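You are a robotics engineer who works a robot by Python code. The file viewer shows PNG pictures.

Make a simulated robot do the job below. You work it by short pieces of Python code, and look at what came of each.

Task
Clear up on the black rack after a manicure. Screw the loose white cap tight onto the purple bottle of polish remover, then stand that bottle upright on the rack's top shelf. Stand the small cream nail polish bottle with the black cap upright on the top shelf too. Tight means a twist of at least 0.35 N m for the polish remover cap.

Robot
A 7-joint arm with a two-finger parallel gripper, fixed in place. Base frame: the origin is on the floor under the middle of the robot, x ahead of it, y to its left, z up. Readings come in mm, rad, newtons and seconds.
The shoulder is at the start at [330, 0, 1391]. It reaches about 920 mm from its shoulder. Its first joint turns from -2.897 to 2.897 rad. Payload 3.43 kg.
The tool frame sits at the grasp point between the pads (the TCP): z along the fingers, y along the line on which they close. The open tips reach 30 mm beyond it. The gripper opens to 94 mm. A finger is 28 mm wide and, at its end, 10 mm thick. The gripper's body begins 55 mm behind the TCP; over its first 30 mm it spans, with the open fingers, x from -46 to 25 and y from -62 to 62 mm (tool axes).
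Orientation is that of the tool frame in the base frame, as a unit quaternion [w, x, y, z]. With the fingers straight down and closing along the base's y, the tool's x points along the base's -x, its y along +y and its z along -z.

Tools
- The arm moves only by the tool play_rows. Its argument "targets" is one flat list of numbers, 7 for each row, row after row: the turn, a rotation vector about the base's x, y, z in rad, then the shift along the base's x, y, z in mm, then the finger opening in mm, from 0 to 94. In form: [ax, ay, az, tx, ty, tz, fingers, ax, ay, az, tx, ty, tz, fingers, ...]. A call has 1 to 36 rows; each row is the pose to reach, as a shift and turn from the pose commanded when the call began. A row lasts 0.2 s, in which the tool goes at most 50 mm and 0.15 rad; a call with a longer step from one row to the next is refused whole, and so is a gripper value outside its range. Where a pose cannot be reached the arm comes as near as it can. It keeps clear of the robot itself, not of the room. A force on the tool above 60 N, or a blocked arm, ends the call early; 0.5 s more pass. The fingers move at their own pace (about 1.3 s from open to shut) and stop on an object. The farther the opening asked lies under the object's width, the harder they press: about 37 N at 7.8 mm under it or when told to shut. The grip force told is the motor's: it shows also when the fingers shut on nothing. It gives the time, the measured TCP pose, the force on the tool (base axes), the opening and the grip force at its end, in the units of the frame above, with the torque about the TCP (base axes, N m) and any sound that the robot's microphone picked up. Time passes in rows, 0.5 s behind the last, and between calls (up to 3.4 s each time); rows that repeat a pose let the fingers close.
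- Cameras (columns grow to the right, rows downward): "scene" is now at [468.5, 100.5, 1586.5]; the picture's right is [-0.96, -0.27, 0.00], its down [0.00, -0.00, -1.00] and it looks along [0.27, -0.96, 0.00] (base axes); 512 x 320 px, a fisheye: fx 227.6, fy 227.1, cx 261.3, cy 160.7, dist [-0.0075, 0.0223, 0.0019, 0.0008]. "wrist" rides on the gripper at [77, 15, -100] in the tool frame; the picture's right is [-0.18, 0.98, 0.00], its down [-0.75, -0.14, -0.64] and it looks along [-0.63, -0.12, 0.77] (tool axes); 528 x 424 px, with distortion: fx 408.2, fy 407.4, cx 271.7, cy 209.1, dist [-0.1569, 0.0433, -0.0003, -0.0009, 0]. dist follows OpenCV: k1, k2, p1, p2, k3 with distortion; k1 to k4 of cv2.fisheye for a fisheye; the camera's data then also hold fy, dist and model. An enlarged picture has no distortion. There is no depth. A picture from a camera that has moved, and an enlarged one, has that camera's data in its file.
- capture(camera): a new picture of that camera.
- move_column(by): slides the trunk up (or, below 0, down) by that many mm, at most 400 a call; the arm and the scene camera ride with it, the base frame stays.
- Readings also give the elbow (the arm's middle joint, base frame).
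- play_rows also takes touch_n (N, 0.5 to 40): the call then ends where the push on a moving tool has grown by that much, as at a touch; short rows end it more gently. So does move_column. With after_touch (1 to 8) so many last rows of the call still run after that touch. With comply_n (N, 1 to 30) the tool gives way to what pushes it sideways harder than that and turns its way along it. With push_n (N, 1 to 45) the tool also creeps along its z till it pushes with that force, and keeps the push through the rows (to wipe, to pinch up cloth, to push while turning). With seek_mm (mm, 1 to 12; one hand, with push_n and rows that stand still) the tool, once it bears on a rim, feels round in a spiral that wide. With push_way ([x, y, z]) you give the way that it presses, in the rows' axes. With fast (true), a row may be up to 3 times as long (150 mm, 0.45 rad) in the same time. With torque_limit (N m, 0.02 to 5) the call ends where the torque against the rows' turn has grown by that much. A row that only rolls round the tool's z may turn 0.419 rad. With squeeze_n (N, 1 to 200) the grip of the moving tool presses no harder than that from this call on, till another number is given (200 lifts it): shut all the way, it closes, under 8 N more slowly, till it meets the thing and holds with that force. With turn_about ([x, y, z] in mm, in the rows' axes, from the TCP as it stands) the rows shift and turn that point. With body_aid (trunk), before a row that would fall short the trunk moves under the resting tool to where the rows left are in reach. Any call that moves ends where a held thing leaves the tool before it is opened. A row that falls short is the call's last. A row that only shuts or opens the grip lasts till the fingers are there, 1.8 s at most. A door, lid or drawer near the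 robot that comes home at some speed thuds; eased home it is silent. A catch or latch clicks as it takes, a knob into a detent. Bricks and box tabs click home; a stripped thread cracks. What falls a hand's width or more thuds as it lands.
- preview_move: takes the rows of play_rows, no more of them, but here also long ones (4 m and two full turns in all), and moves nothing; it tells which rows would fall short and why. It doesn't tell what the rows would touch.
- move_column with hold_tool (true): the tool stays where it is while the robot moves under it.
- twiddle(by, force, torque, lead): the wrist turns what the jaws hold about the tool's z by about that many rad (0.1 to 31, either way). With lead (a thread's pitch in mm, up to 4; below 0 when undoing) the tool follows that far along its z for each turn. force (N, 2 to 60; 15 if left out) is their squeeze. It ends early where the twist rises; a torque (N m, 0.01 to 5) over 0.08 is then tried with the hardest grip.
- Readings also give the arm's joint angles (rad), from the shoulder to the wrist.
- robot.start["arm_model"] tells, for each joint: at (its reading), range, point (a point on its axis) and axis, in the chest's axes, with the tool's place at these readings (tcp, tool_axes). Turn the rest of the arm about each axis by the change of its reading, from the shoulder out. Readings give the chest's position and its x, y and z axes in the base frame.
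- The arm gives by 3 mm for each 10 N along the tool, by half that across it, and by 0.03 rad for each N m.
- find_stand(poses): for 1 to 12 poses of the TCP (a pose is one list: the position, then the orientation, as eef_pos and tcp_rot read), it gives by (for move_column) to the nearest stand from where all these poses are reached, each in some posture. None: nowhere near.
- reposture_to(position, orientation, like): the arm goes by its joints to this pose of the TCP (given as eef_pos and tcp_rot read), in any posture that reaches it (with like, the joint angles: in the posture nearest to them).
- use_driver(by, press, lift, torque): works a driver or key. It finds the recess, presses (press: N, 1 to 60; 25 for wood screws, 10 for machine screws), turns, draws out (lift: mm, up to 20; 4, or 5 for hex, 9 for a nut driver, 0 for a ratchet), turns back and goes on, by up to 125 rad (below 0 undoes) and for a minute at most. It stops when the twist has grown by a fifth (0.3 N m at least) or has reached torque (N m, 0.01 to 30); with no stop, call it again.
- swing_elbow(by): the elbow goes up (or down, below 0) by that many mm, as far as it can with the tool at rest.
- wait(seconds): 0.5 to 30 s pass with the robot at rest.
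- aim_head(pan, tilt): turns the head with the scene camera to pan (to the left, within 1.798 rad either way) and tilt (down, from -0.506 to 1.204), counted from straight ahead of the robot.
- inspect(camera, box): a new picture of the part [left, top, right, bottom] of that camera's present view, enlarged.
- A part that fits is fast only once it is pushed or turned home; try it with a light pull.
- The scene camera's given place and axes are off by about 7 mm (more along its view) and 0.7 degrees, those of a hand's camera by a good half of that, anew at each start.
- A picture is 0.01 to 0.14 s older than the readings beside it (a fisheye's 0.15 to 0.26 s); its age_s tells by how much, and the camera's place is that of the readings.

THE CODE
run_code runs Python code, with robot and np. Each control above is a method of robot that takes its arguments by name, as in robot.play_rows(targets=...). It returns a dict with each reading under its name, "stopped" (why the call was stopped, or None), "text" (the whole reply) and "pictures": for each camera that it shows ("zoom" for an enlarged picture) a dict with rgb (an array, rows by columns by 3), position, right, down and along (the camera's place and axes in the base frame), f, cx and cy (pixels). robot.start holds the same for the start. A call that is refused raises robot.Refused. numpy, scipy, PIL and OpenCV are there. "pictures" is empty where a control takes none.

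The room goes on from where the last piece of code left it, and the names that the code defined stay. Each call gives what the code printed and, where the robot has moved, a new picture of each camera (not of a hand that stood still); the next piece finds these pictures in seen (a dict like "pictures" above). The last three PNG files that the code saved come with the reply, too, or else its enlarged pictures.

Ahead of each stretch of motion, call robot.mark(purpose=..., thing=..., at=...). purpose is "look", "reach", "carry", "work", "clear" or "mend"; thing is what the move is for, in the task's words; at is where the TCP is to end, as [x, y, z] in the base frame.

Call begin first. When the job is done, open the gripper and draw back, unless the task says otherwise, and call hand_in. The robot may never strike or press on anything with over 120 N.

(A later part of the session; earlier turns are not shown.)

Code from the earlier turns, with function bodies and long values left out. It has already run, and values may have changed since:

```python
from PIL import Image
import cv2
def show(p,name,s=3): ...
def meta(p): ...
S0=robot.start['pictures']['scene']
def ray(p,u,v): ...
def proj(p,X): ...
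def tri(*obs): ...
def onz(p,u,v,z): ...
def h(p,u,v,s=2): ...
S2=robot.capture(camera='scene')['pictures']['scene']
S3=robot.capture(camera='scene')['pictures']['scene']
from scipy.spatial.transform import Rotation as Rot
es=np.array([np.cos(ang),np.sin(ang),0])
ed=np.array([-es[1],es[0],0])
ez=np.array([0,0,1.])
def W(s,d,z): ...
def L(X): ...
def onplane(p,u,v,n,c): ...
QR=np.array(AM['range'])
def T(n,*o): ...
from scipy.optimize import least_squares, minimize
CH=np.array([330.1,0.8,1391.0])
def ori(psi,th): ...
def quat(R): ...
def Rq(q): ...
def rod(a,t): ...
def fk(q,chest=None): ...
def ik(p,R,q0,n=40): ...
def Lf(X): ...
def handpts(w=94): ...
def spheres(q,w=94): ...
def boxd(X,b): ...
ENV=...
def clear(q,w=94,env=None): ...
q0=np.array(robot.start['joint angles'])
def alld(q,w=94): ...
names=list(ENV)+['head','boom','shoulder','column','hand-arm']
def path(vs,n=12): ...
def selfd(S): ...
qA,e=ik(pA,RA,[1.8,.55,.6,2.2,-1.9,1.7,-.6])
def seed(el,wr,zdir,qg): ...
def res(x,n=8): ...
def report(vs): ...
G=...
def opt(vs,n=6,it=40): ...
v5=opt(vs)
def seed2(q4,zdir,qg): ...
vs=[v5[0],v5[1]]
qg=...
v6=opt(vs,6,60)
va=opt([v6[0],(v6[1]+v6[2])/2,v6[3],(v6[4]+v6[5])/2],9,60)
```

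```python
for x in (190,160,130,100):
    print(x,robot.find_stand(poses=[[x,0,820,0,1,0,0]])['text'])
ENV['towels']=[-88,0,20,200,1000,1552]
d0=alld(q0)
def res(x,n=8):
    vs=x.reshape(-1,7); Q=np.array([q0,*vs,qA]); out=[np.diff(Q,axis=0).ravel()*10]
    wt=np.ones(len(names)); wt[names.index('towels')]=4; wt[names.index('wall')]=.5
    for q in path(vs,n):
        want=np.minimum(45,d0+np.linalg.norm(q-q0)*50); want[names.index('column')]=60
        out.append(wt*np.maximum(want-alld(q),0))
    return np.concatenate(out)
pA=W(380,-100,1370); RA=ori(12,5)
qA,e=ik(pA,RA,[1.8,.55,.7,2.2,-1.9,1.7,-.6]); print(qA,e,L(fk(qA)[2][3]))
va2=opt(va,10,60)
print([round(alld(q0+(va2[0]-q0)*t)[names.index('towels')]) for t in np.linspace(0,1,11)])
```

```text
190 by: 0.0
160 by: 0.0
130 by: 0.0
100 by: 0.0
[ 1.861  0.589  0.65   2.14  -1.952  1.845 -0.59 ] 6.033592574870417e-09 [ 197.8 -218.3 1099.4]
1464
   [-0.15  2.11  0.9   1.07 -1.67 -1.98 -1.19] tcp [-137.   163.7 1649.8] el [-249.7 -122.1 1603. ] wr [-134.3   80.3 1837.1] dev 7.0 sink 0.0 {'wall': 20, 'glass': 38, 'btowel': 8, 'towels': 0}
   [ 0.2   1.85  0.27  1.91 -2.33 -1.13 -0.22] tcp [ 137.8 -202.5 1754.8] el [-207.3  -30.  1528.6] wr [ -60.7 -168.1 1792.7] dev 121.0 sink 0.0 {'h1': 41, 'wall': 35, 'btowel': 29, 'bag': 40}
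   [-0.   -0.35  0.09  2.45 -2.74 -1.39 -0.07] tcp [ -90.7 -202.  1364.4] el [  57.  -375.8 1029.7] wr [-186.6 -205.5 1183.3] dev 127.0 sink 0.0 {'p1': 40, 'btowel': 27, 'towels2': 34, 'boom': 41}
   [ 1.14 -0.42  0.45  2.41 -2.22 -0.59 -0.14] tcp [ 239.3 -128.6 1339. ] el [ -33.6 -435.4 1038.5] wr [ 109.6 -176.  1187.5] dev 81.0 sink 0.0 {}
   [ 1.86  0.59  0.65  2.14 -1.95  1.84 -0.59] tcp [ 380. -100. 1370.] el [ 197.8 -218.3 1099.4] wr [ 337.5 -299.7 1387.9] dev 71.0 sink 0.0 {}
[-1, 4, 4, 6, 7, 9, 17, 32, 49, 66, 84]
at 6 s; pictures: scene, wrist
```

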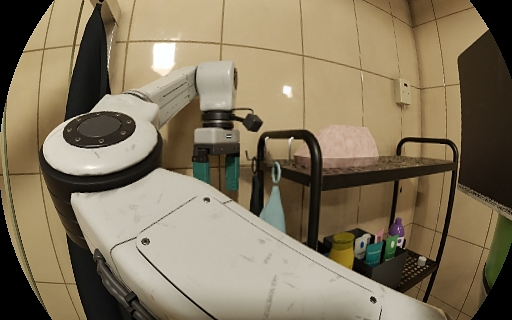

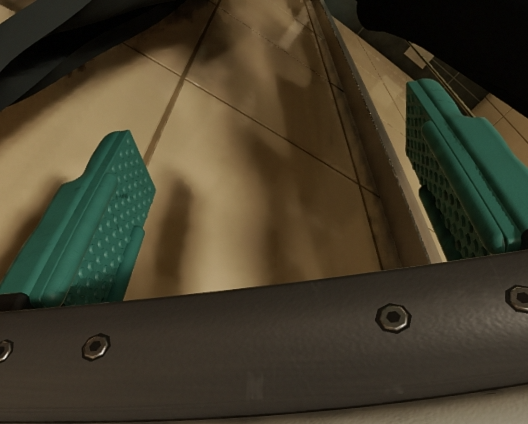

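```python
def st(r,w=None):
    global CH,last
    last=r; CH=np.array(r['chest position'],float); q=np.array(r['joint angles']); R=Rq(r['tcp_rot']); z=R[:,2]
    print('t',r['clock'],'stop',r['stopped'],'tcp',L(r['eef_pos']),'psi %.1f th %.1f roll %.1f'%(np.degrees(np.arctan2(z@es,z@ed)),np.degrees(np.arcsin(-z[2])),np.degrees(np.arcsin(R[2,1]))),'F',np.array([np.dot(r['ft_force'],a) for a in(es,ed,ez)]).round(1),'T',r['wrist_torque'],'w',r['grip_width'],r['finger_force'])
    print('    q',q,'el',L(r['elbow']),'chest',CH[2],clear(q,r['grip_width'])[:3])
    ex=[l for l in r['text'].split('\n') if l.split(':')[0] not in ('clock','eef_pos','tcp_rot','ft_force','wrist_torque','grip_width','finger_force','joint angles','elbow','trunk travel left (down, up)','chest position','chest axes','head pan, tilt')]
    if ex: print('    ',ex)
    return q
def goq(q):
    P,R,_,_=fk(q); r=robot.reposture_to(position=[float(v) for v in P],orientation=quat(R),like=[float(v) for v in q]); qq=st(r)
    print('    dq',(qq-q).round(3)); return np.abs(qq-q).max()<.1 and not r['stopped']
robot.mark(purpose='reach',thing='loose white cap',at=[float(v) for v in pA])
for q in va2[:2]:
    if not goq(q): break
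```

```text
Traceback (most recent call last):
  File "code18", line 14, in <module>
    if not goq(q): break
           ~~~^^^
  File "code18", line 10, in goq
    P,R,_,_=fk(q); r=robot.reposture_to(position=[float(v) for v in P],orientation=quat(R),like=[float(v) for v in q]); qq=st(r)
                     ~~~~~~~~~~~~~~~~~~^^^^^^^^^^^^^^^^^^^^^^^^^^^^^^^^^^^^^^^^^^^^^^^^^^^^^^^^^^^^^^^^^^^^^^^^^^^^^^^
Refused: it found no way there; nothing moved
at 6 s; pictures: scene, wrist
```

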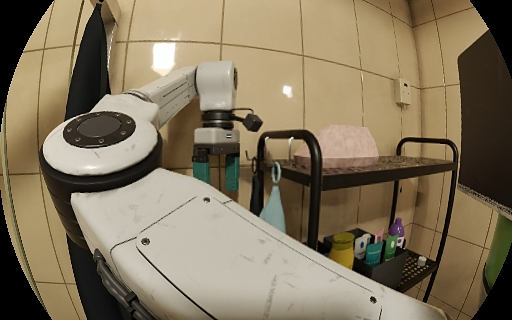

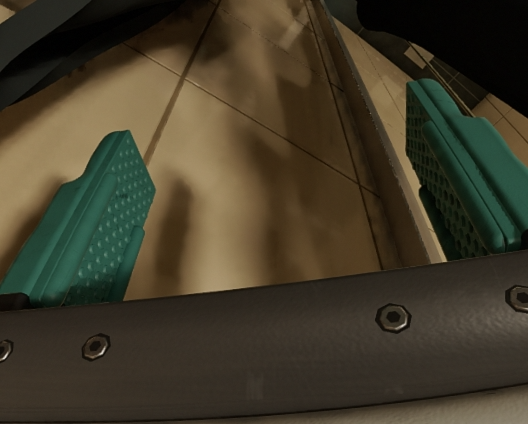

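```python
cmdP=np.array(robot.start['eef_pos'],float); cmdR=Rq(robot.start['tcp_rot'])
def rows_from(poses,P0=None,R0=None):
    P0=cmdP if P0 is None else P0; R0=cmdR if R0 is None else R0
    out=[]
    for P,R,w in poses: out+=[*Rot.from_matrix(R@R0.T).as_rotvec(),*(P-P0),w]
    return [float(v) for v in out]
def qposes(qs,w=94): return [(*fk(q)[:2],w) for q in qs]
Q=[q0,*va2,qA]
qs=[a+(b-a)*t for a,b in zip(Q[:-1],Q[1:]) for t in np.linspace(0,1,8)[1:]]
print(robot.preview_move(targets=rows_from(qposes(qs[:7])))['text'])
print(robot.preview_move(targets=rows_from(qposes(qs[:14])))['text'])
r=robot.preview_move(targets=rows_from(qposes(qs))); print(r)
```

```text
every row is in reach
every row is in reach
{'stopped': None, 'text': 'every row is in reach', 'every row is in reach': '', 'pictures': {}}
at 6 s; pictures: scene, wrist
```

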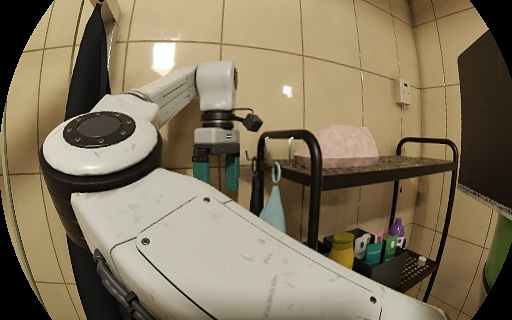

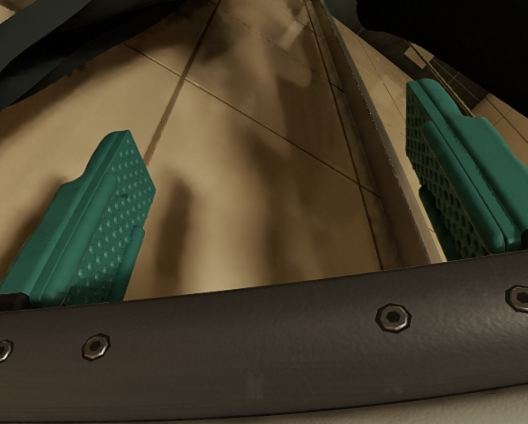

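```python
q=q0.copy()
for i,qq in enumerate(qs):
    P,R,_,_=fk(qq); q,e=ik(P,R,q); D=alld(q)
    print(i,q.round(2),round(e,3),L(fk(q)[2][3]),{n:round(v) for n,v in zip(names,D) if v<30})
```

```text
0 [-0.15  1.99  1.2   1.19 -1.83 -1.99 -1.19] 0.0 [-269.  -101.5 1555.2] {'wall': 21, 'btowel': 9, 'towels': 4}
1 [-0.16  2.02  1.17  1.17 -1.83 -1.98 -1.19] 0.0 [-265.9 -107.1 1566.9] {'wall': 23, 'btowel': 12, 'towels': 5}
2 [-0.17  2.06  1.14  1.15 -1.82 -1.96 -1.18] 0.0 [-262.7 -113.1 1578.2] {'wall': 27, 'btowel': 14, 'towels': 9}
3 [-0.18  2.09  1.11  1.13 -1.82 -1.94 -1.18] 0.0 [-259.3 -119.4 1589.1] {'wall': 27, 'btowel': 17, 'towels': 14}
4 [-0.19  2.12  1.08  1.11 -1.81 -1.92 -1.18] 0.0 [-255.9 -126.  1599.5] {'wall': 27, 'btowel': 21}
5 [-0.2   2.15  1.05  1.09 -1.81 -1.91 -1.18] 0.0 [-252.4 -132.9 1609.5] {'wall': 29, 'btowel': 26}
6 [-0.2   2.16  0.99  1.07 -1.78 -1.91 -1.18] 0.0 [-249.3 -136.4 1615.8] {'btowel': 30}
7 [-0.15  2.11  0.87  1.19 -1.84 -1.8  -1.04] 0.0 [-248.1 -120.7 1603.6] {}
8 [-0.08  2.06  0.75  1.31 -1.9  -1.7  -0.9 ] 0.0 [-244.5 -102.6 1589.5] {}
9 [-0.01  2.    0.63  1.43 -1.96 -1.61 -0.77] 0.0 [-237.1  -82.3 1574.5] {}
10 [ 0.08  1.95  0.52  1.54 -2.02 -1.52 -0.65] 0.0 [-225.1  -60.7 1559.3] {}
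11 [ 0.17  1.9   0.4   1.66 -2.07 -1.44 -0.53] 0.0 [-208.   -39.  1545.2] {}
12 [ 0.27  1.86  0.28  1.77 -2.12 -1.36 -0.43] 0.0 [-185.9  -18.8 1533.2] {'towels': 20}
13 [ 0.37  1.84  0.17  1.88 -2.17 -1.28 -0.34] 0.0 [-159.9   -1.1 1524.2] {'towels': -11}
14 [ 0.35  1.53  0.09  1.96 -2.24 -1.31 -0.34] 0.0 [-181.3   14.9 1414.2] {'towels': 9, 'towels2': -13}
15 [ 0.33  1.23  0.02  2.04 -2.31 -1.34 -0.33] 0.0 [-183.2    2.6 1302.4] {'towels': 11, 'towels2': -11}
16 [ 0.33  0.93 -0.07  2.12 -2.38 -1.36 -0.31] 0.0 [-165.2  -36.4 1198.6] {'towels': 9, 'towels2': -26}
17 [ 0.35  0.62 -0.16  2.2  -2.46 -1.37 -0.28] 0.0 [-129.7  -99.9 1111.5] {'towels2': 14}
18 [ 0.39  0.31 -0.24  2.28 -2.57 -1.37 -0.21] 0.0 [ -82.  -187.6 1048.5] {}
19 [ 0.44 -0.04 -0.29  2.37 -2.69 -1.35 -0.07] 0.0 [ -30.5 -300.4 1019.2] {}
20 [ 0.44 -0.4  -0.23  2.46 -2.81 -1.35  0.11] 0.0 [  21.3 -422.7 1035.4] {}
21 [ 0.53 -0.39 -0.13  2.46 -2.74 -1.23  0.08] 0.0 [  13.5 -420.1 1034. ] {}
22 [ 0.63 -0.38 -0.03  2.45 -2.67 -1.11  0.04] 0.0 [   7.1 -419.1 1033.3] {}
23 [ 0.72 -0.38  0.08  2.44 -2.59 -1.    0.  ] 0.0 [   1.2 -419.7 1033.2] {}
24 [ 0.82 -0.39  0.18  2.44 -2.5  -0.89 -0.03] 0.0 [  -4.6 -422.  1033.7] {}
25 [ 0.91 -0.39  0.28  2.43 -2.41 -0.79 -0.07] 0.0 [ -11.2 -425.9 1034.8] {}
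26 [ 1.01 -0.4   0.38  2.42 -2.31 -0.69 -0.11] 0.0 [ -19.2 -431.4 1036.6] {}
27 [ 1.1  -0.42  0.47  2.41 -2.21 -0.6  -0.16] 0.0 [ -29.3 -438.  1039.1] {}
28 [ 1.13 -0.28  0.55  2.36 -2.11 -0.28 -0.28] 0.0 [ -15.8 -392.7 1026.3] {}
29 [ 1.4  -0.13  0.45  2.33 -2.1   0.1  -0.32] 0.0 [  -6.  -336.6 1019. ] {}
30 [ 1.48  0.01  0.5   2.29 -2.11  0.45 -0.33] 0.0 [  25.1 -297.6 1020.8] {}
31 [ 1.55  0.16  0.56  2.26 -2.07  0.8  -0.4 ] 0.0 [  62.2 -263.2 1029.9] {}
32 [ 1.66  0.3   0.59  2.22 -2.03  1.15 -0.46] 0.0 [ 105.1 -238.3 1046.2] {}
33 [ 1.79  0.44  0.58  2.18 -1.98  1.48 -0.52] 0.0 [ 151.9 -228.1 1068.5] {}
34 [ 1.94  0.57  0.55  2.14 -1.92  1.79 -0.57] 0.0 [ 198.6 -234.3 1095.1] {}
at 6 s; pictures: none, as the robot has not moved
```

```python
from scipy.spatial.transform import Slerp
def dens(poses,mm=45,rad=.14):
    out=[];P0,R0=cmdP,cmdR
    for P,R,w in poses:
        rv=Rot.from_matrix(R@R0.T).as_rotvec(); n=max(1,int(np.ceil(max(np.linalg.norm(P-P0)/mm,np.linalg.norm(rv)/rad))))
        for t in np.linspace(0,1,n+1)[1:]: out.append((P0+(P-P0)*t,Rot.from_rotvec(rv*t).as_matrix()@R0,w))
        P0,R0=P,R
    return out
def play(poses,**kw):
    global cmdP,cmdR
    r=robot.play_rows(targets=rows_from(poses),**kw)
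    if r['stopped']: cmdP=np.array(r['eef_pos'],float); cmdR=Rq(r['tcp_rot'])
    else: cmdP,cmdR=poses[-1][0].copy(),poses[-1][1].copy()
    st(r); print('    cmd',L(cmdP),'err',(L(r['eef_pos'])-L(cmdP)).round(1),np.degrees(Rot.from_matrix(Rq(r['tcp_rot'])@cmdR.T).as_rotvec()).round(2)); return r
ps=dens(qposes([qs[0],qs[2],qs[4],qs[6],qs[7],qs[8]],56),mm=49); print(len(ps))
r=play(ps)
```

```text
10
t 8.5 stop None tcp [  12.9  129.  1685.5] psi 36.8 th 49.2 roll -27.5 F [1.1 0.1 0.2] T [-0.01, 0.01, 0.03] w 55.9 0.0
    q [ 0.002  2.007  0.66   1.304 -1.782 -1.803 -0.934] el [-232.7  -76.5 1575.1] chest 1390.7 [('bag', (42, 40)), ('btowel', (47, 4)), ('h1', (50, 40))]
     ["joints allow a turn about the tool's z of: [3.84, -2.094]"]
    cmd [  12.6  129.1 1685.4] err [ 0.3 -0.1  0.1] [0.17 0.04 0.07]
at 8 s; pictures: scene, wrist
```

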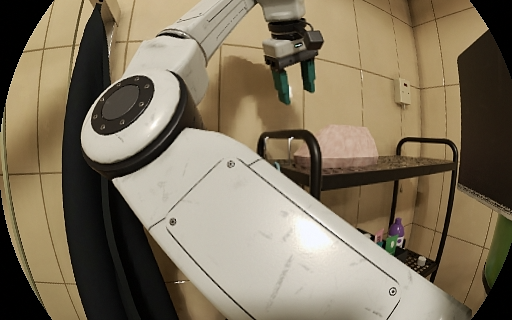

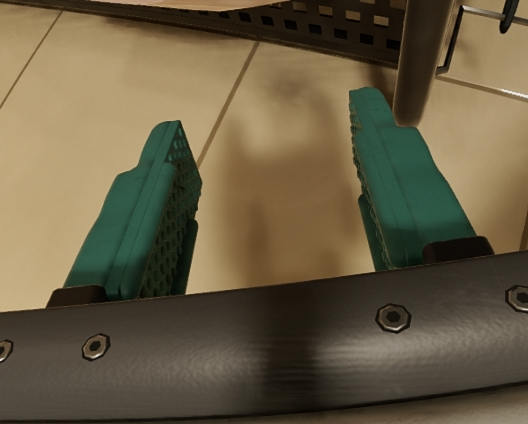

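```python
Wp0=seen['wrist']; Sp0=seen['scene']
def chk(a,b,w=56,n=25):
    qs=[a+(b-a)*t for t in np.linspace(0,1,n)]; P=np.array([fk(q)[0] for q in qs]); u=(P[-1]-P[0]);u/=np.linalg.norm(u)
    D=np.array([alld(q,w) for q in qs]); print('dev',np.linalg.norm(np.cross(P-P[0],u),axis=1).max().round(),{n:round(v) for n,v in zip(names,D.min(0)) if v<42}); return D.min()
def goq(q):
    global cmdP,cmdR
    P,R,_,_=fk(q); r=robot.reposture_to(position=[float(v) for v in P],orientation=quat(R),like=[float(v) for v in q]); qq=st(r)
    cmdP,cmdR=P,R
    print('    dq',(qq-q).round(3),'err',(L(r['eef_pos'])-L(cmdP)).round(1)); return np.abs(qq-q).max()<.1 and not r['stopped']
if chk(np.array(last['joint angles']),va2[1])>20: goq(va2[1])
```

```text
dev 60.0 {}
t 10.1 stop None tcp [ 138.2 -203.4 1753.7] psi 99.8 th 10.6 roll 1.5 F [-0.1 -0.1 -0.2] T [0.0, -0.02, 0.01] w 55.9 0.1
    q [ 0.218  1.845  0.253  1.911 -2.306 -1.145 -0.241] el [-200.1  -22.2 1526.1] chest 1391.5 [('towels', (39, 5)), ('btowel', (61, 4)), ('towels2', (61, 3))]
    dq [ 0.018 -0.006 -0.013  0.005  0.022 -0.012 -0.023] err [ 0.5 -0.8 -0.8]
at 10 s; pictures: scene, wrist
```

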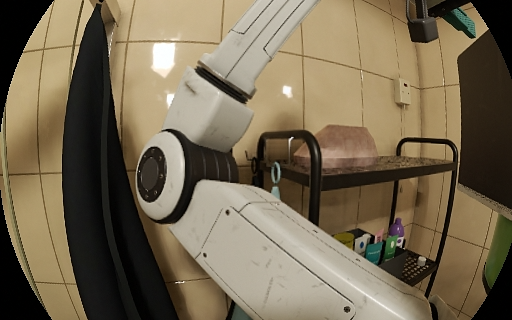

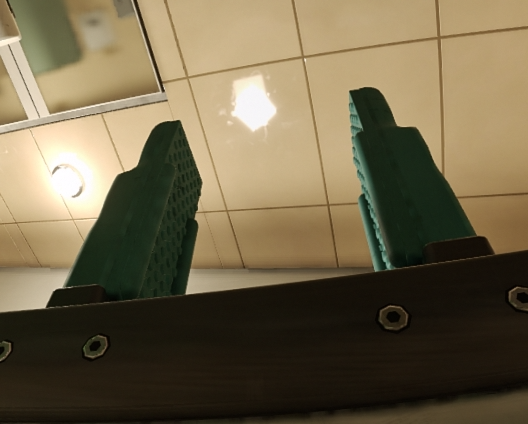

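```python
Wp={}
for i,q in enumerate([va2[2],va2[3],qA]):
    if chk(np.array(last['joint angles']),q)<20: print('tight'); break
    ok=goq(q)
    Wp[i]=robot.capture(camera='wrist')['pictures']['wrist']
    if i==1: S4=robot.capture(camera='scene')['pictures']['scene']; Z4=robot.inspect(camera='scene',box=[270,200,450,320])['pictures']['zoom']; show(Z4,'a.png',2)
    if not ok: break
```

```text
dev 126.0 {'btowel': 31, 'towels': 39, 'towels2': 31}
Traceback (most recent call last):
  File "code23", line 4, in <module>
    ok=goq(q)
  File "code22", line 7, in goq
    P,R,_,_=fk(q); r=robot.reposture_to(position=[float(v) for v in P],orientation=quat(R),like=[float(v) for v in q]); qq=st(r)
                     ~~~~~~~~~~~~~~~~~~^^^^^^^^^^^^^^^^^^^^^^^^^^^^^^^^^^^^^^^^^^^^^^^^^^^^^^^^^^^^^^^^^^^^^^^^^^^^^^^
Refused: it found no way there; nothing moved
at 10 s; pictures: scene, wrist
```

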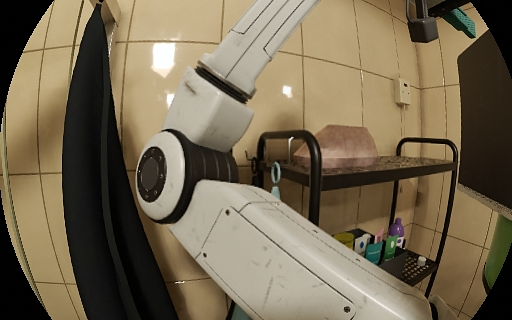

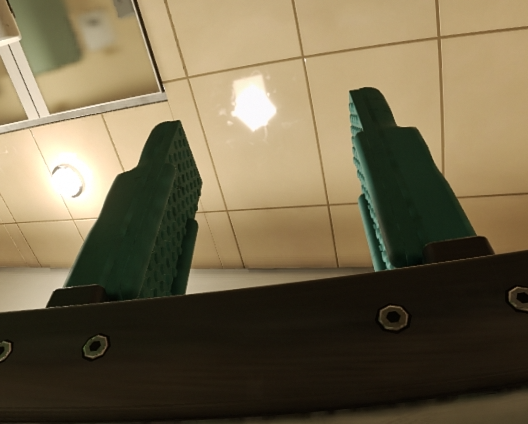

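```python
q0=np.array(last['joint angles']); 
_alld=alld
def alld(q,w=56): return _alld(q,w)
d0=alld(q0)
def res(x,n=8):
    vs=x.reshape(-1,7); Q=np.array([q0,*vs,qA]); out=[np.diff(Q,axis=0).ravel()*10]
    base=np.ones(len(names))*45; base[-5:]=65
    for q in path(vs,n):
        want=np.minimum(base,d0+np.linalg.norm(q-q0)*50)
        out.append(np.maximum(want-alld(q),0))
    return np.concatenate(out)
def opt(vs,n=6,it=40,m=.2):
    k=len(vs); s_=least_squares(res,np.clip(np.array(vs),QR[:,0]+m+.001,QR[:,1]-m-.001).ravel(),bounds=(np.tile(QR[:,0]+m,k),np.tile(QR[:,1]-m,k)),max_nfev=it,args=(n,)); print(round(s_.cost)); v=s_.x.reshape(-1,7); report(v); return v
vb2=opt(va2[2:],16,60)
vb3=opt([(q0+va2[2])/2,*va2[2:]],10,60)
print(dict(zip(names,alld(va2[2]).round())))
```

```text
1756
   [-0.02 -0.28  0.09  2.37 -2.66 -1.42 -0.06] tcp [ -97.7 -174.  1352.6] el [  40.4 -358.4 1025. ] wr [-204.8 -191.5 1178.7] dev 127.0 sink 0.0 {'btowel': 29, 'towels': 36, 'towels2': 35}
   [ 1.19 -0.46  0.4   2.37 -2.36 -0.83 -0.22] tcp [ 226.4 -159.8 1325. ] el [ -46.3 -447.2 1044.3] wr [ 106.3 -175.5 1159.5] dev 73.0 sink 0.0 {'towels2': 40}
   [ 1.86  0.59  0.65  2.14 -1.95  1.84 -0.59] tcp [ 380.1  -99.7 1370.5] el [ 197.9 -218.  1099.9] wr [ 337.6 -299.5 1388.4] dev 60.0 sink 0.0 {}
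1162
   [ 0.02  0.21  0.2   2.28 -2.66 -0.8  -0.18] tcp [-174.3  -59.7 1485.9] el [ -89.7 -231.7 1037. ] wr [-246.   -90.6 1296.4] dev 70.0 sink 0.0 {'btowel': 29, 'towels': 40, 'towels2': 35}
   [ 0.31 -0.38 -0.11  2.37 -2.65 -1.41 -0.1 ] tcp [ -75.7 -165.8 1334.3] el [  35.8 -408.8 1033.8] wr [-183.6 -192.1 1162. ] dev 14.0 sink 0.0 {}
   [ 1.24 -0.45  0.39  2.37 -2.23 -0.64 -0.18] tcp [ 255.  -143.8 1310.8] el [ -51.7 -442.3 1043.1] wr [ 114.4 -183.3 1166.9] dev 72.0 sink 0.0 {'towels2': 41}
   [ 1.86  0.59  0.65  2.14 -1.95  1.84 -0.59] tcp [ 380.1  -99.7 1370.5] el [ 197.9 -218.  1099.9] wr [ 337.6 -299.5 1388.4] dev 67.0 sink 0.0 {}
{'top': np.float64(205.0), 'sh2': np.float64(174.0), 'p1': np.float64(159.0), 'p2': np.float64(486.0), 'h1': np.float64(200.0), 'h2': np.float64(560.0), 'wall': np.float64(368.0), 'side': np.float64(602.0), 'glass': np.float64(141.0), 'btowel': np.float64(167.0), 'towels': np.float64(144.0), 'bag': np.float64(245.0), 'box': np.float64(303.0), 'tubes': np.float64(321.0), 'left': np.float64(178.0), 'yellow': np.float64(219.0), 'towels2': np.float64(109.0), 'head': np.float64(156.0), 'boom': np.float64(140.0), 'shoulder': np.float64(46.0), 'column': np.float64(80.0), 'hand-arm': np.float64(50.0)}
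at 10 s; pictures: none, as the robot has not moved
```

```python
for i,q in enumerate([vb2[0],vb2[1],qA]):
    if chk(np.array(last['joint angles']),q)<20: print('tight'); break
    ok=goq(q)
    Wp[i]=robot.capture(camera='wrist')['pictures']['wrist']
    if i==1: S4=robot.capture(camera='scene')['pictures']['scene']; Z4=robot.inspect(camera='scene',box=[270,200,450,320])['pictures']['zoom']; show(Z4,'a.png',2)
    if not ok: break
```

```text
dev 127.0 {'btowel': 29, 'towels': 36, 'towels2': 35}
Traceback (most recent call last):
  File "code25", line 3, in <module>
    ok=goq(q)
  File "code22", line 7, in goq
    P,R,_,_=fk(q); r=robot.reposture_to(position=[float(v) for v in P],orientation=quat(R),like=[float(v) for v in q]); qq=st(r)
                     ~~~~~~~~~~~~~~~~~~^^^^^^^^^^^^^^^^^^^^^^^^^^^^^^^^^^^^^^^^^^^^^^^^^^^^^^^^^^^^^^^^^^^^^^^^^^^^^^^
Refused: it found no way there; nothing moved
at 10 s; pictures: scene, wrist
```

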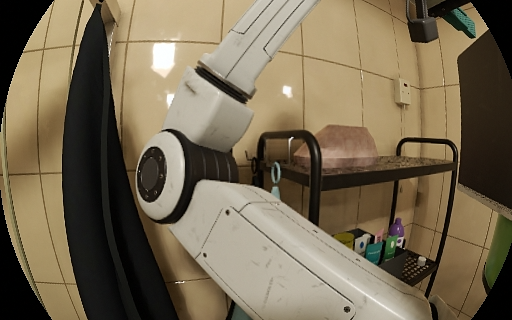

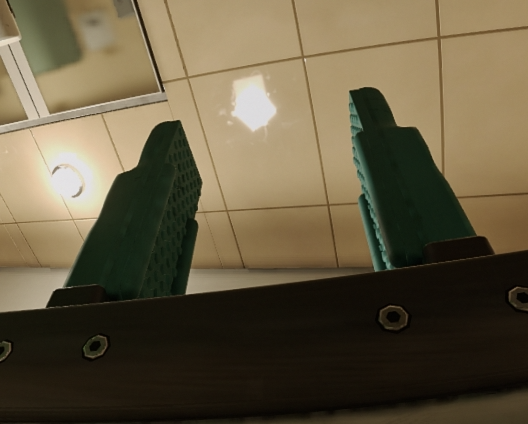

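```python
Sp1=seen['scene']
robot.mark(purpose='look',thing='towels beside the rack',at=last['eef_pos'])
r=robot.aim_head(pan=-0.9,tilt=0.7)
S5=robot.capture(camera='scene')['pictures']['scene']; show(S5,'a.png'); print(meta(S5))
```

```text
{'position': array([ 498.8,  123.5, 1517.7]), 'right': array([-0.785, -0.62 ,  0.   ]), 'down': array([-0.4  ,  0.506, -0.764]), 'along': array([ 0.474, -0.6  , -0.645]), 'f': 227.6, 'cx': 261.3, 'cy': 160.7, 'fy': 227.1, 'dist': array([-0.007,  0.022,  0.002,  0.001]), 'model': 'fisheye', 'age_s': 0.207}
at 12 s; pictures: scene, wrist, a.png
```

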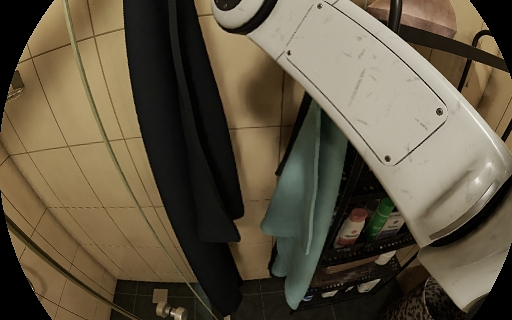

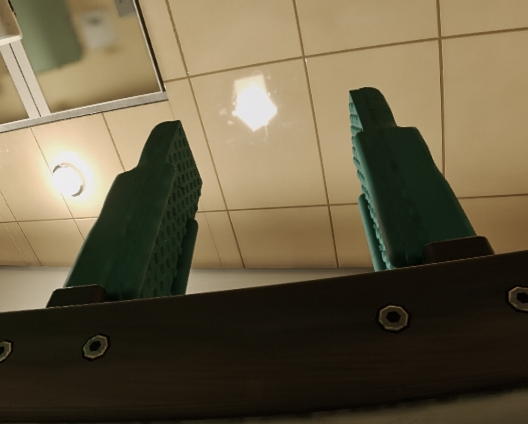

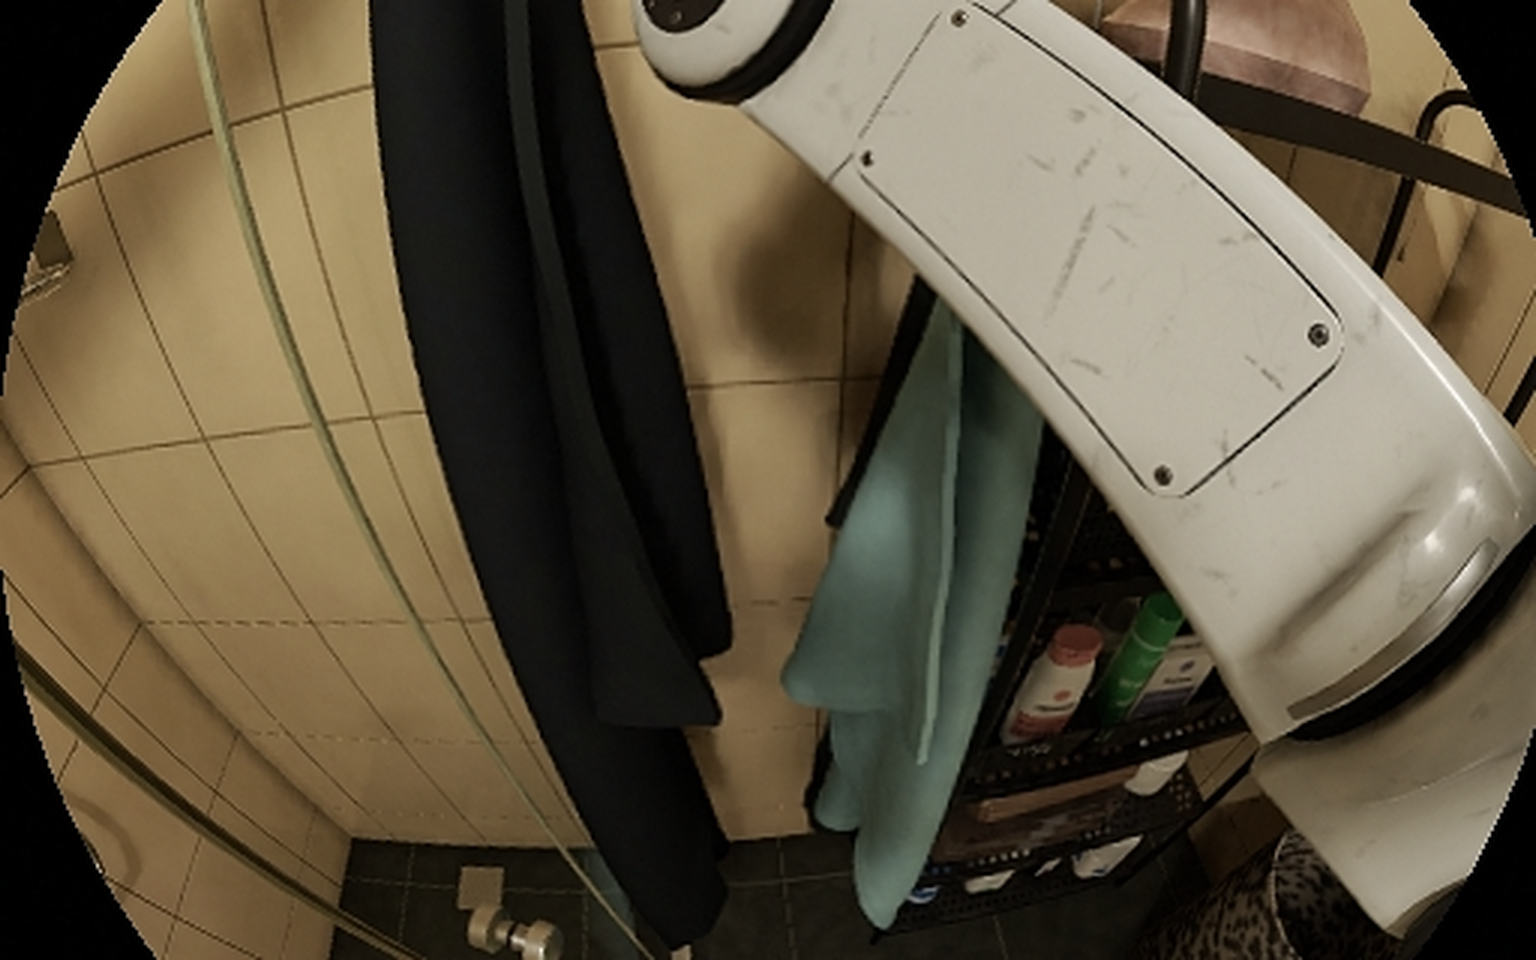

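```python
print('cam',L(S5['position']))
print('floor: wall-glass',L(onz(*h(S5,590,848,3),0)),'glass joint',L(onz(*h(S5,665,958,3),0)),'post foot',L(onz(*h(S5,875,938,3),0)),'corner',L(onz(*h(S5,352,838,3),0)))
for n,u in dict(bt1=(720,722),bt2=(732,650),bt3=(595,722),bt4=(620,100),bt5=(690,400),bt6=(515,30)).items():
    print(n,[L(onplane(*h(S5,*u,3),ed,c)) for c in (0,50,100,150)])
for n,u in dict(lt1=(782,685),lt2=(922,763),lt3=(880,930)).items():
    print(n,[L(onplane(*h(S5,*u,3),ed,c)) for c in (-50,0,50,100)])
for n,u in dict(left1=(372,50),left2=(430,420),left3=(520,700),joint=(310,400),knob=(540,943),strip=(170,780)).items():
    print(n,[L(onplane(*h(S5,*u,3),es,c)) for c in (-350,-390,-430)])
T('strip?',h(S5,170,780,3),h(S2,1150,750,3))
T('btring',h(S0,203,88,3),h(S3,300,8,3))
def overlay(p,S,name,s=3):
    im=cv2.resize(p['rgb'],None,fx=s,fy=s,interpolation=cv2.INTER_CUBIC).copy()
    for x in S:
        v=x[:3]-p['position']
        if v@p['along']<20: continue
        a=np.cross(v,ez+[.01,0,0]);a/=np.linalg.norm(a);b=np.cross(v,a);b/=np.linalg.norm(b);t=np.linspace(0,6.283,24)[:,None]
        uv=(proj(p,x[:3]+x[3]*(np.cos(t)*a+np.sin(t)*b))+.5)*s-.5
        cv2.polylines(im,[uv.round().astype(np.int32)],True,(0,255,0),1)
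    Image.fromarray(im).save(name)
overlay(Sp1,spheres(q0,56)[:13],'a.png')
```

```text
cam [-219.7 -292.3 1517.7]
floor: wall-glass [-624.9  243.7    0. ] glass joint [-449.6  -16.7    0. ] post foot [-6.6 -0.7  0. ] corner [-1257.5   218.6     0. ]
bt1 [array([-252. ,    0. , 1010.6]), array([-257.5,   50. ,  923.8]), array([-263. ,  100. ,  837.1]), array([-268.6,  150. ,  750.3])]
bt2 [array([-235.6,    0. , 1114.8]), array([-238.3,   50. , 1045.9]), array([-241.,  100.,  977.]), array([-243.7,  150. ,  908.1])]
bt3 [array([-358.5,   -0. , 1015.5]), array([-382.3,   50. ,  929.6]), array([-406. ,  100. ,  843.6]), array([-429.8,  150. ,  757.7])]
bt4 [array([-265.1,    0. , 1480.5]), array([-272.9,   50. , 1474.1]), array([-280.6,  100. , 1467.8]), array([-288.4,  150. , 1461.4])]
bt5 [array([-245.7,    0. , 1328.8]), array([-250.2,   50. , 1296.5]), array([-254.6,  100. , 1264.2]), array([-259. ,  150. , 1231.9])]
bt6 [array([-306.1,    0. , 1516.1]), array([-320.9,   50. , 1515.8]), array([-335.7,  100. , 1515.6]), array([-350.5,  150. , 1515.3])]
lt1 [array([-203. ,  -50. , 1141.6]), array([-199.6,    0. , 1064. ]), array([-196.1,   50. ,  986.3]), array([-192.7,  100. ,  908.7])]
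lt2 [array([ -87.2,  -50. , 1001. ]), array([-59.8,   0. , 894.4]), array([-32.5,  50. , 787.8]), array([ -5.1, 100. , 681.1])]
lt3 [array([-42.1, -50. , 325.4]), array([-5.4,  0. , 79.3]), array([  31.2,   50. , -166.7]), array([  67.9,  100. , -412.8])]
left1 [array([-350. ,  -41.1, 1519.8]), array([-390. ,   36. , 1520.5]), array([-430. ,  113.1, 1521.1])]
left2 [array([-350. ,  -69.3, 1372.7]), array([-390. ,   -0.8, 1328.2]), array([-430. ,   67.7, 1283.6])]
left3 [array([-350. ,  -97.7, 1206.9]), array([-390. ,  -37.9, 1111.4]), array([-430. ,   21.8, 1016. ])]
joint [array([-350. , -136.4, 1427.5]), array([-390. ,  -88.6, 1399.8]), array([-430. ,  -40.7, 1372.1])]
knob [array([-350. , -215. , 1126.6]), array([-390. , -191.2, 1006.5]), array([-430. , -167.5,  886.3])]
strip [array([-350. , -248.6, 1405. ]), array([-390. , -235.2, 1370.4]), array([-430. , -221.9, 1335.8])]
strip? [ 701.2  213.5 1338.3] [-429.5 -221.1 1338.3] [1.9, 1.9]
btring [ 868.4  -55.3 1821.2] [-370.1   89.8 1821.2] [2.0, 2.0]
at 12 s; pictures: a.png
```

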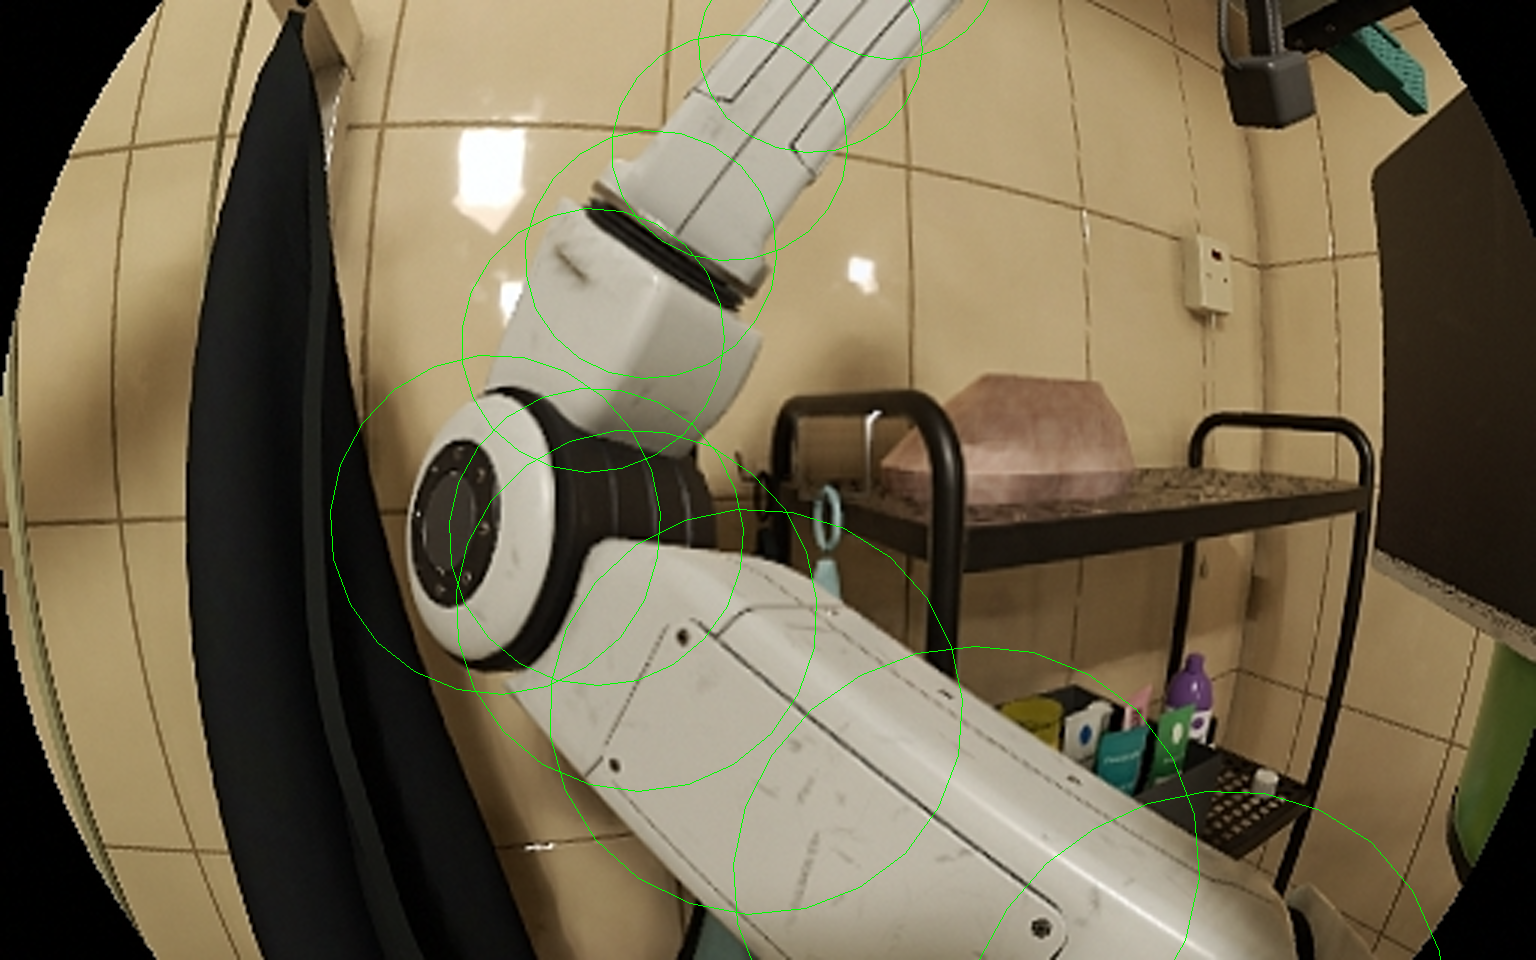

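```python
ENV.update(glass=[-460,-420,-330,300,0,2100],btowel=[-430,-280,20,200,1400,1850],btowel2=[-430,-240,-10,200,700,1400],towels2=[-125,0,-5,200,1250,1420],towels3=[-200,0,-30,200,700,1250],knob=[-430,-360,-225,-155,900,1100])
names=list(ENV)+['head','boom','shoulder','column','hand-arm']
d0=alld(q0); print({n:round(v) for n,v in zip(names,d0) if v<60})
vb2=opt([vb2[0]+[-.3,0,0,0,0,0,0],vb2[1]],16,60)
vb3=opt([np.array([-.1,1.3,.3,2.1,-2.4,-1.1,-.2]),vb2[0],vb2[1]],10,60)
vb4=opt([np.array([-.2,.9,.3,2.2,-2.4,-1.1,-.2]),np.array([.7,-.6,.2,2.3,-2.4,-1.1,-.2])],16,60)
```

```text
{'btowel': 23, 'towels': 39, 'towels2': 55, 'boom': 42}
11634
   [-1.27 -0.02  0.73  2.37 -2.63 -1.22 -0.17] tcp [-201.1 -237.3 1416.2] el [ -41.8 -304.4 1020.3] wr [-287.3 -313.3 1246.4] dev 155.0 sink 0.0 {'p1': 38, 'h1': 40, 'glass': 16, 'btowel': -2, 'btowel2': -26, 'knob': 28}
   [ 1.82 -0.69 -0.47  2.36 -2.23 -1.43 -0.4 ] tcp [ 134.7 -249.1 1234.2] el [-198.1 -415.8 1084.2] wr [ -23.8 -143.5 1158.5] dev 130.0 sink 0.0 {'towels3': 37}
   [ 1.86  0.59  0.65  2.14 -1.95  1.84 -0.59] tcp [ 380.1  -99.7 1370.5] el [ 197.9 -218.  1099.9] wr [ 337.6 -299.5 1388.4] dev 62.0 sink 0.0 {'box': 41}
2147
   [-0.17  1.96  0.39  1.92 -2.18 -1.07 -0.19] tcp [ 141.2 -113.5 1738.6] el [-281.6 -126.5 1566.2] wr [ -44.5 -182.9 1790.8] dev 7.0 sink 0.0 {'btowel': 23}
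   [-0.3  -0.36 -0.06  2.37 -2.38 -1.51 -0.23] tcp [-115.9 -174.3 1314.6] el [  72.3 -359.2 1031.1] wr [-217.4 -288.8 1178.2] dev 152.0 sink 0.0 {'glass': 19, 'btowel2': 22, 'knob': 41}
   [ 1.41 -0.46  0.08  2.37 -2.34 -1.11 -0.46] tcp [ 193.2 -195.5 1312.8] el [ -81.9 -428.1 1042.9] wr [  65.4 -153.5 1158. ] dev 71.0 sink 0.0 {'towels3': 41}
   [ 1.86  0.59  0.65  2.14 -1.95  1.84 -0.59] tcp [ 380.1  -99.7 1370.5] el [ 197.9 -218.  1099.9] wr [ 337.6 -299.5 1388.4] dev 51.0 sink 0.0 {}
11569
   [-1.27 -0.01  0.75  2.37 -2.66 -1.25 -0.17] tcp [-195.3 -242.3 1415.1] el [ -44.  -305.3 1020.4] wr [-289.7 -311.4 1246.8] dev 156.0 sink 0.0 {'p1': 38, 'h1': 40, 'glass': 15, 'btowel': -2, 'btowel2': -26, 'knob': 28}
   [ 1.44 -0.61 -0.35  2.36 -1.94 -1.66 -0.44] tcp [ 146.9 -251.3 1190.8] el [-128.6 -458.1 1067.1] wr [ -32.2 -156.1 1160.8] dev 136.0 sink 0.0 {'towels3': 36}
   [ 1.86  0.59  0.65  2.14 -1.95  1.84 -0.59] tcp [ 380.1  -99.7 1370.5] el [ 197.9 -218.  1099.9] wr [ 337.6 -299.5 1388.4] dev 83.0 sink 0.0 {'box': 41}
at 12 s; pictures: none, as the robot has not moved
```

```python
robot.mark(purpose='reach',thing='loose white cap',at=[float(v) for v in pA])
legs=[vb3[0]+[0.03,-.12,0,0,0,0,0],vb3[1],vb3[2],qA]
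chk(legs[0],legs[1])
for i,q in enumerate(legs):
    if chk(np.array(last['joint angles']),q)<12: print('tight'); break
    ok=goq(q)
    Wp[i]=robot.capture(camera='wrist')['pictures']['wrist']
    if not ok: break
```

```text
dev 140.0 {'p1': 42, 'glass': 25, 'btowel': 32, 'btowel2': 13}
dev 8.0 {'btowel': 17, 'towels': 39}
t 13.2 stop None tcp [ 113.5  -93.9 1738.7] psi 72.4 th 10.6 roll 3.7 F [-0.6  0.2 -0.1] T [0.02, -0.02, 0.01] w 55.9 0.0
    q [-0.173  1.854  0.403  1.92  -2.206 -1.045 -0.171] el [-297.4 -117.3 1525.6] chest 1391.0 [('glass', (52, 4)), ('btowel', (53, 5)), ('btowel2', (84, 5))]
    dq [-0.029  0.01   0.016  0.004 -0.029  0.027  0.019] err [0.7 0.8 0.3]
dev 141.0 {'glass': 21, 'btowel': 35, 'btowel2': 19, 'knob': 41}
Traceback (most recent call last):
  File "code29", line 6, in <module>
    ok=goq(q)
  File "code22", line 7, in goq
    P,R,_,_=fk(q); r=robot.reposture_to(position=[float(v) for v in P],orientation=quat(R),like=[float(v) for v in q]); qq=st(r)
                     ~~~~~~~~~~~~~~~~~~^^^^^^^^^^^^^^^^^^^^^^^^^^^^^^^^^^^^^^^^^^^^^^^^^^^^^^^^^^^^^^^^^^^^^^^^^^^^^^^
Refused: it found no way there; nothing moved
at 13 s; pictures: scene, wrist
```

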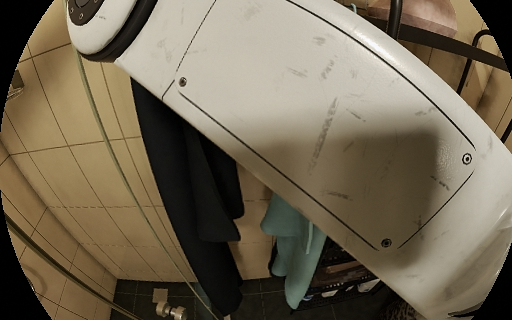

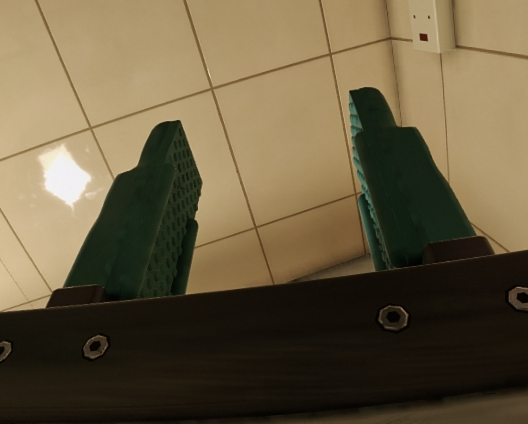

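```python
q0=np.array(last['joint angles']); d0=alld(q0)
for t in np.linspace(0,1,11):
    q=q0+(vb3[1]-q0)*t; print(round(t,1),clear(q,56)[:3],{n:round(v) for n,v in zip(names[-5:],alld(q)[-5:])})
def res(x,n=8):
    vs=x.reshape(-1,7); Q=np.array([q0,*vs,qA]); out=[np.diff(Q,axis=0).ravel()*10]
    base=np.ones(len(names))*60; base[-5:]=70
    for q in path(vs,n):
        want=np.minimum(base,d0+np.linalg.norm(q-q0)*50)
        out.append(np.maximum(want-alld(q),0))
    return np.concatenate(out)
vc3=opt([np.array([-.17,.7,.4,2.25,-2.3,-1.1,-.2]),np.array([.3,-.4,.2,2.3,-2.4,-1.3,-.2]),vb3[2]],10,60,.12)
vc2=opt([np.array([-.17,.1,.4,2.35,-2.3,-1.1,-.2]),np.array([1.1,-.7,.2,2.3,-2.3,-1.1,-.3])],16,60,.12)
```

```text
0.0 [('glass', (52, 4)), ('btowel', (53, 5)), ('btowel2', (84, 5))] {'head': 83, 'boom': 78, 'shoulder': 151, 'column': 276, 'hand-arm': 197}
0.1 [('btowel2', (28, 5)), ('glass', (29, 4)), ('btowel', (48, 5))] {'head': 124, 'boom': 71, 'shoulder': 142, 'column': 282, 'hand-arm': 183}
0.2 [('glass', (21, 4)), ('btowel2', (21, 5)), ('btowel', (49, 10))] {'head': 106, 'boom': 81, 'shoulder': 146, 'column': 283, 'hand-arm': 169}
0.3 [('glass', (28, 4)), ('btowel2', (30, 7)), ('btowel', (35, 12))] {'head': 98, 'boom': 111, 'shoulder': 151, 'column': 279, 'hand-arm': 155}
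0.4 [('btowel2', (34, 9)), ('btowel', (39, 12)), ('glass', (49, 6))] {'head': 105, 'boom': 123, 'shoulder': 149, 'column': 269, 'hand-arm': 141}
0.5 [('btowel2', (33, 11)), ('knob', (41, 4)), ('glass', (49, 12))] {'head': 115, 'boom': 134, 'shoulder': 147, 'column': 255, 'hand-arm': 127}
0.6 [('glass', (44, 12)), ('btowel2', (45, 12)), ('knob', (61, 6))] {'head': 128, 'boom': 143, 'shoulder': 151, 'column': 237, 'hand-arm': 114}
0.7 [('glass', (54, 12)), ('btowel2', (56, 48)), ('towels2', (58, 39))] {'head': 144, 'boom': 155, 'shoulder': 138, 'column': 216, 'hand-arm': 100}
0.8 [('towels2', (75, 39)), ('glass', (78, 12)), ('btowel2', (83, 48))] {'head': 161, 'boom': 168, 'shoulder': 114, 'column': 193, 'hand-arm': 88}
0.9 [('knob', (82, 12)), ('towels2', (97, 39)), ('towels3', (98, 48))] {'head': 181, 'boom': 181, 'shoulder': 95, 'column': 153, 'hand-arm': 75}
1.0 [('knob', (105, 12)), ('towels3', (112, 39)), ('towels2', (122, 39))] {'head': 201, 'boom': 192, 'shoulder': 71, 'column': 73, 'hand-arm': 63}
4934
   [-0.33 -0.19 -0.09  2.45 -2.31 -1.12 -0.11] tcp [-178.1 -163.5 1387.3] el [  18.  -333.1 1020. ] wr [-230.7 -291.5 1236.1] dev 108.0 sink 0.0 {'glass': 19, 'btowel2': 21, 'knob': 39}
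   [ 0.81 -0.5  -0.39  2.35 -2.47 -1.37 -0.22] tcp [ -18.  -137.3 1297.5] el [ -24.5 -462.7 1048.5] wr [-164.6 -182.6 1161.6] dev 24.0 sink 0.0 {}
   [ 1.46 -0.68  0.23  2.44 -2.17 -0.76 -0.21] tcp [ 234.1 -217.3 1280.6] el [-126.7 -487.8 1080.6] wr [  71.8 -233.5 1156.4] dev 46.0 sink 0.0 {}
   [ 1.86  0.59  0.65  2.14 -1.95  1.84 -0.59] tcp [ 380.1  -99.6 1370. ] el [ 197.9 -218.  1099.4] wr [ 337.6 -299.4 1387.9] dev 64.0 sink 0.0 {}
7777
   [-0.31 -0.29 -0.14  2.45 -2.24 -1.35 -0.03] tcp [-135.9 -158.5 1341.4] el [  50.  -351.2 1025.3] wr [-214.6 -303.3 1219.5] dev 126.0 sink 0.0 {'glass': 20, 'btowel2': 20, 'knob': 39}
   [ 1.82 -0.63 -0.23  2.27 -2.64 -1.38 -0.42] tcp [ 124.7 -217.6 1262.1] el [-176.3 -412.4 1070.5] wr [  24.7 -147.1 1097.7] dev 58.0 sink 0.0 {}
   [ 1.86  0.59  0.65  2.14 -1.95  1.84 -0.59] tcp [ 380.1  -99.6 1370. ] el [ 197.9 -218.  1099.4] wr [ 337.6 -299.4 1387.9] dev 70.0 sink 0.0 {}
at 13 s; pictures: none, as the robot has not moved
```

```python
def simrows(poses,q,verbose=True):
    worst=1e9;W_={}
    for P,R,w in poses:
        q,e=ik(P,R,q); D=_alld(q,w)
        for n,v in zip(names,D): W_[n]=min(W_.get(n,1e9),v)
        if e>2e-3: print('   ik short',e)
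    if verbose: print('sim end',q.round(2),L(fk(q)[2][3]),{n:round(v) for n,v in W_.items() if v<30})
    return q,min(W_.values())
tgt=np.array([-.22,-.19,-.09,2.42,-2.31,-1.12,-.11])
try:
    goq(vc3[0])
except robot.Refused as e:
    print(e)
    allp=qposes([q0+(tgt-q0)*t for t in np.linspace(0,1,25)[1:]],56)
    simrows(allp,q0); qe,m=simrows(allp[:3],q0)
    r=play(dens(allp[:3]))
```

```text
it found no way there; nothing moved
sim end [-0.46 -0.18  0.12  2.42 -2.28 -1.15 -0.15] [  18.4 -320.7 1019.7] {'glass': 18, 'btowel2': 23}
sim end [-0.2   1.6   0.36  1.99 -2.24 -1.04 -0.15] [-321.2 -112.9 1438.4] {'glass': 25, 'btowel2': 26}
t 14.6 stop None tcp [  42.6  -83.8 1719.9] psi 75.1 th 1.1 roll -2.5 F [-0.7 -0.6  0.4] T [0.02, -0.01, 0.01] w 55.9 0.0
    q [-0.202  1.602  0.36   1.99  -2.241 -1.028 -0.145] el [-320.6 -111.5 1435.5] chest 1390.3 [('glass', (26, 4)), ('btowel2', (27, 5)), ('btowel', (52, 5))]
     ["joints allow a turn about the tool's z of: [3.491, -3.316]"]
    cmd [  42.7  -84.2 1720.2] err [-0.1  0.4 -0.3] [-0.15  0.08  0.11]
at 15 s; pictures: scene, wrist
```

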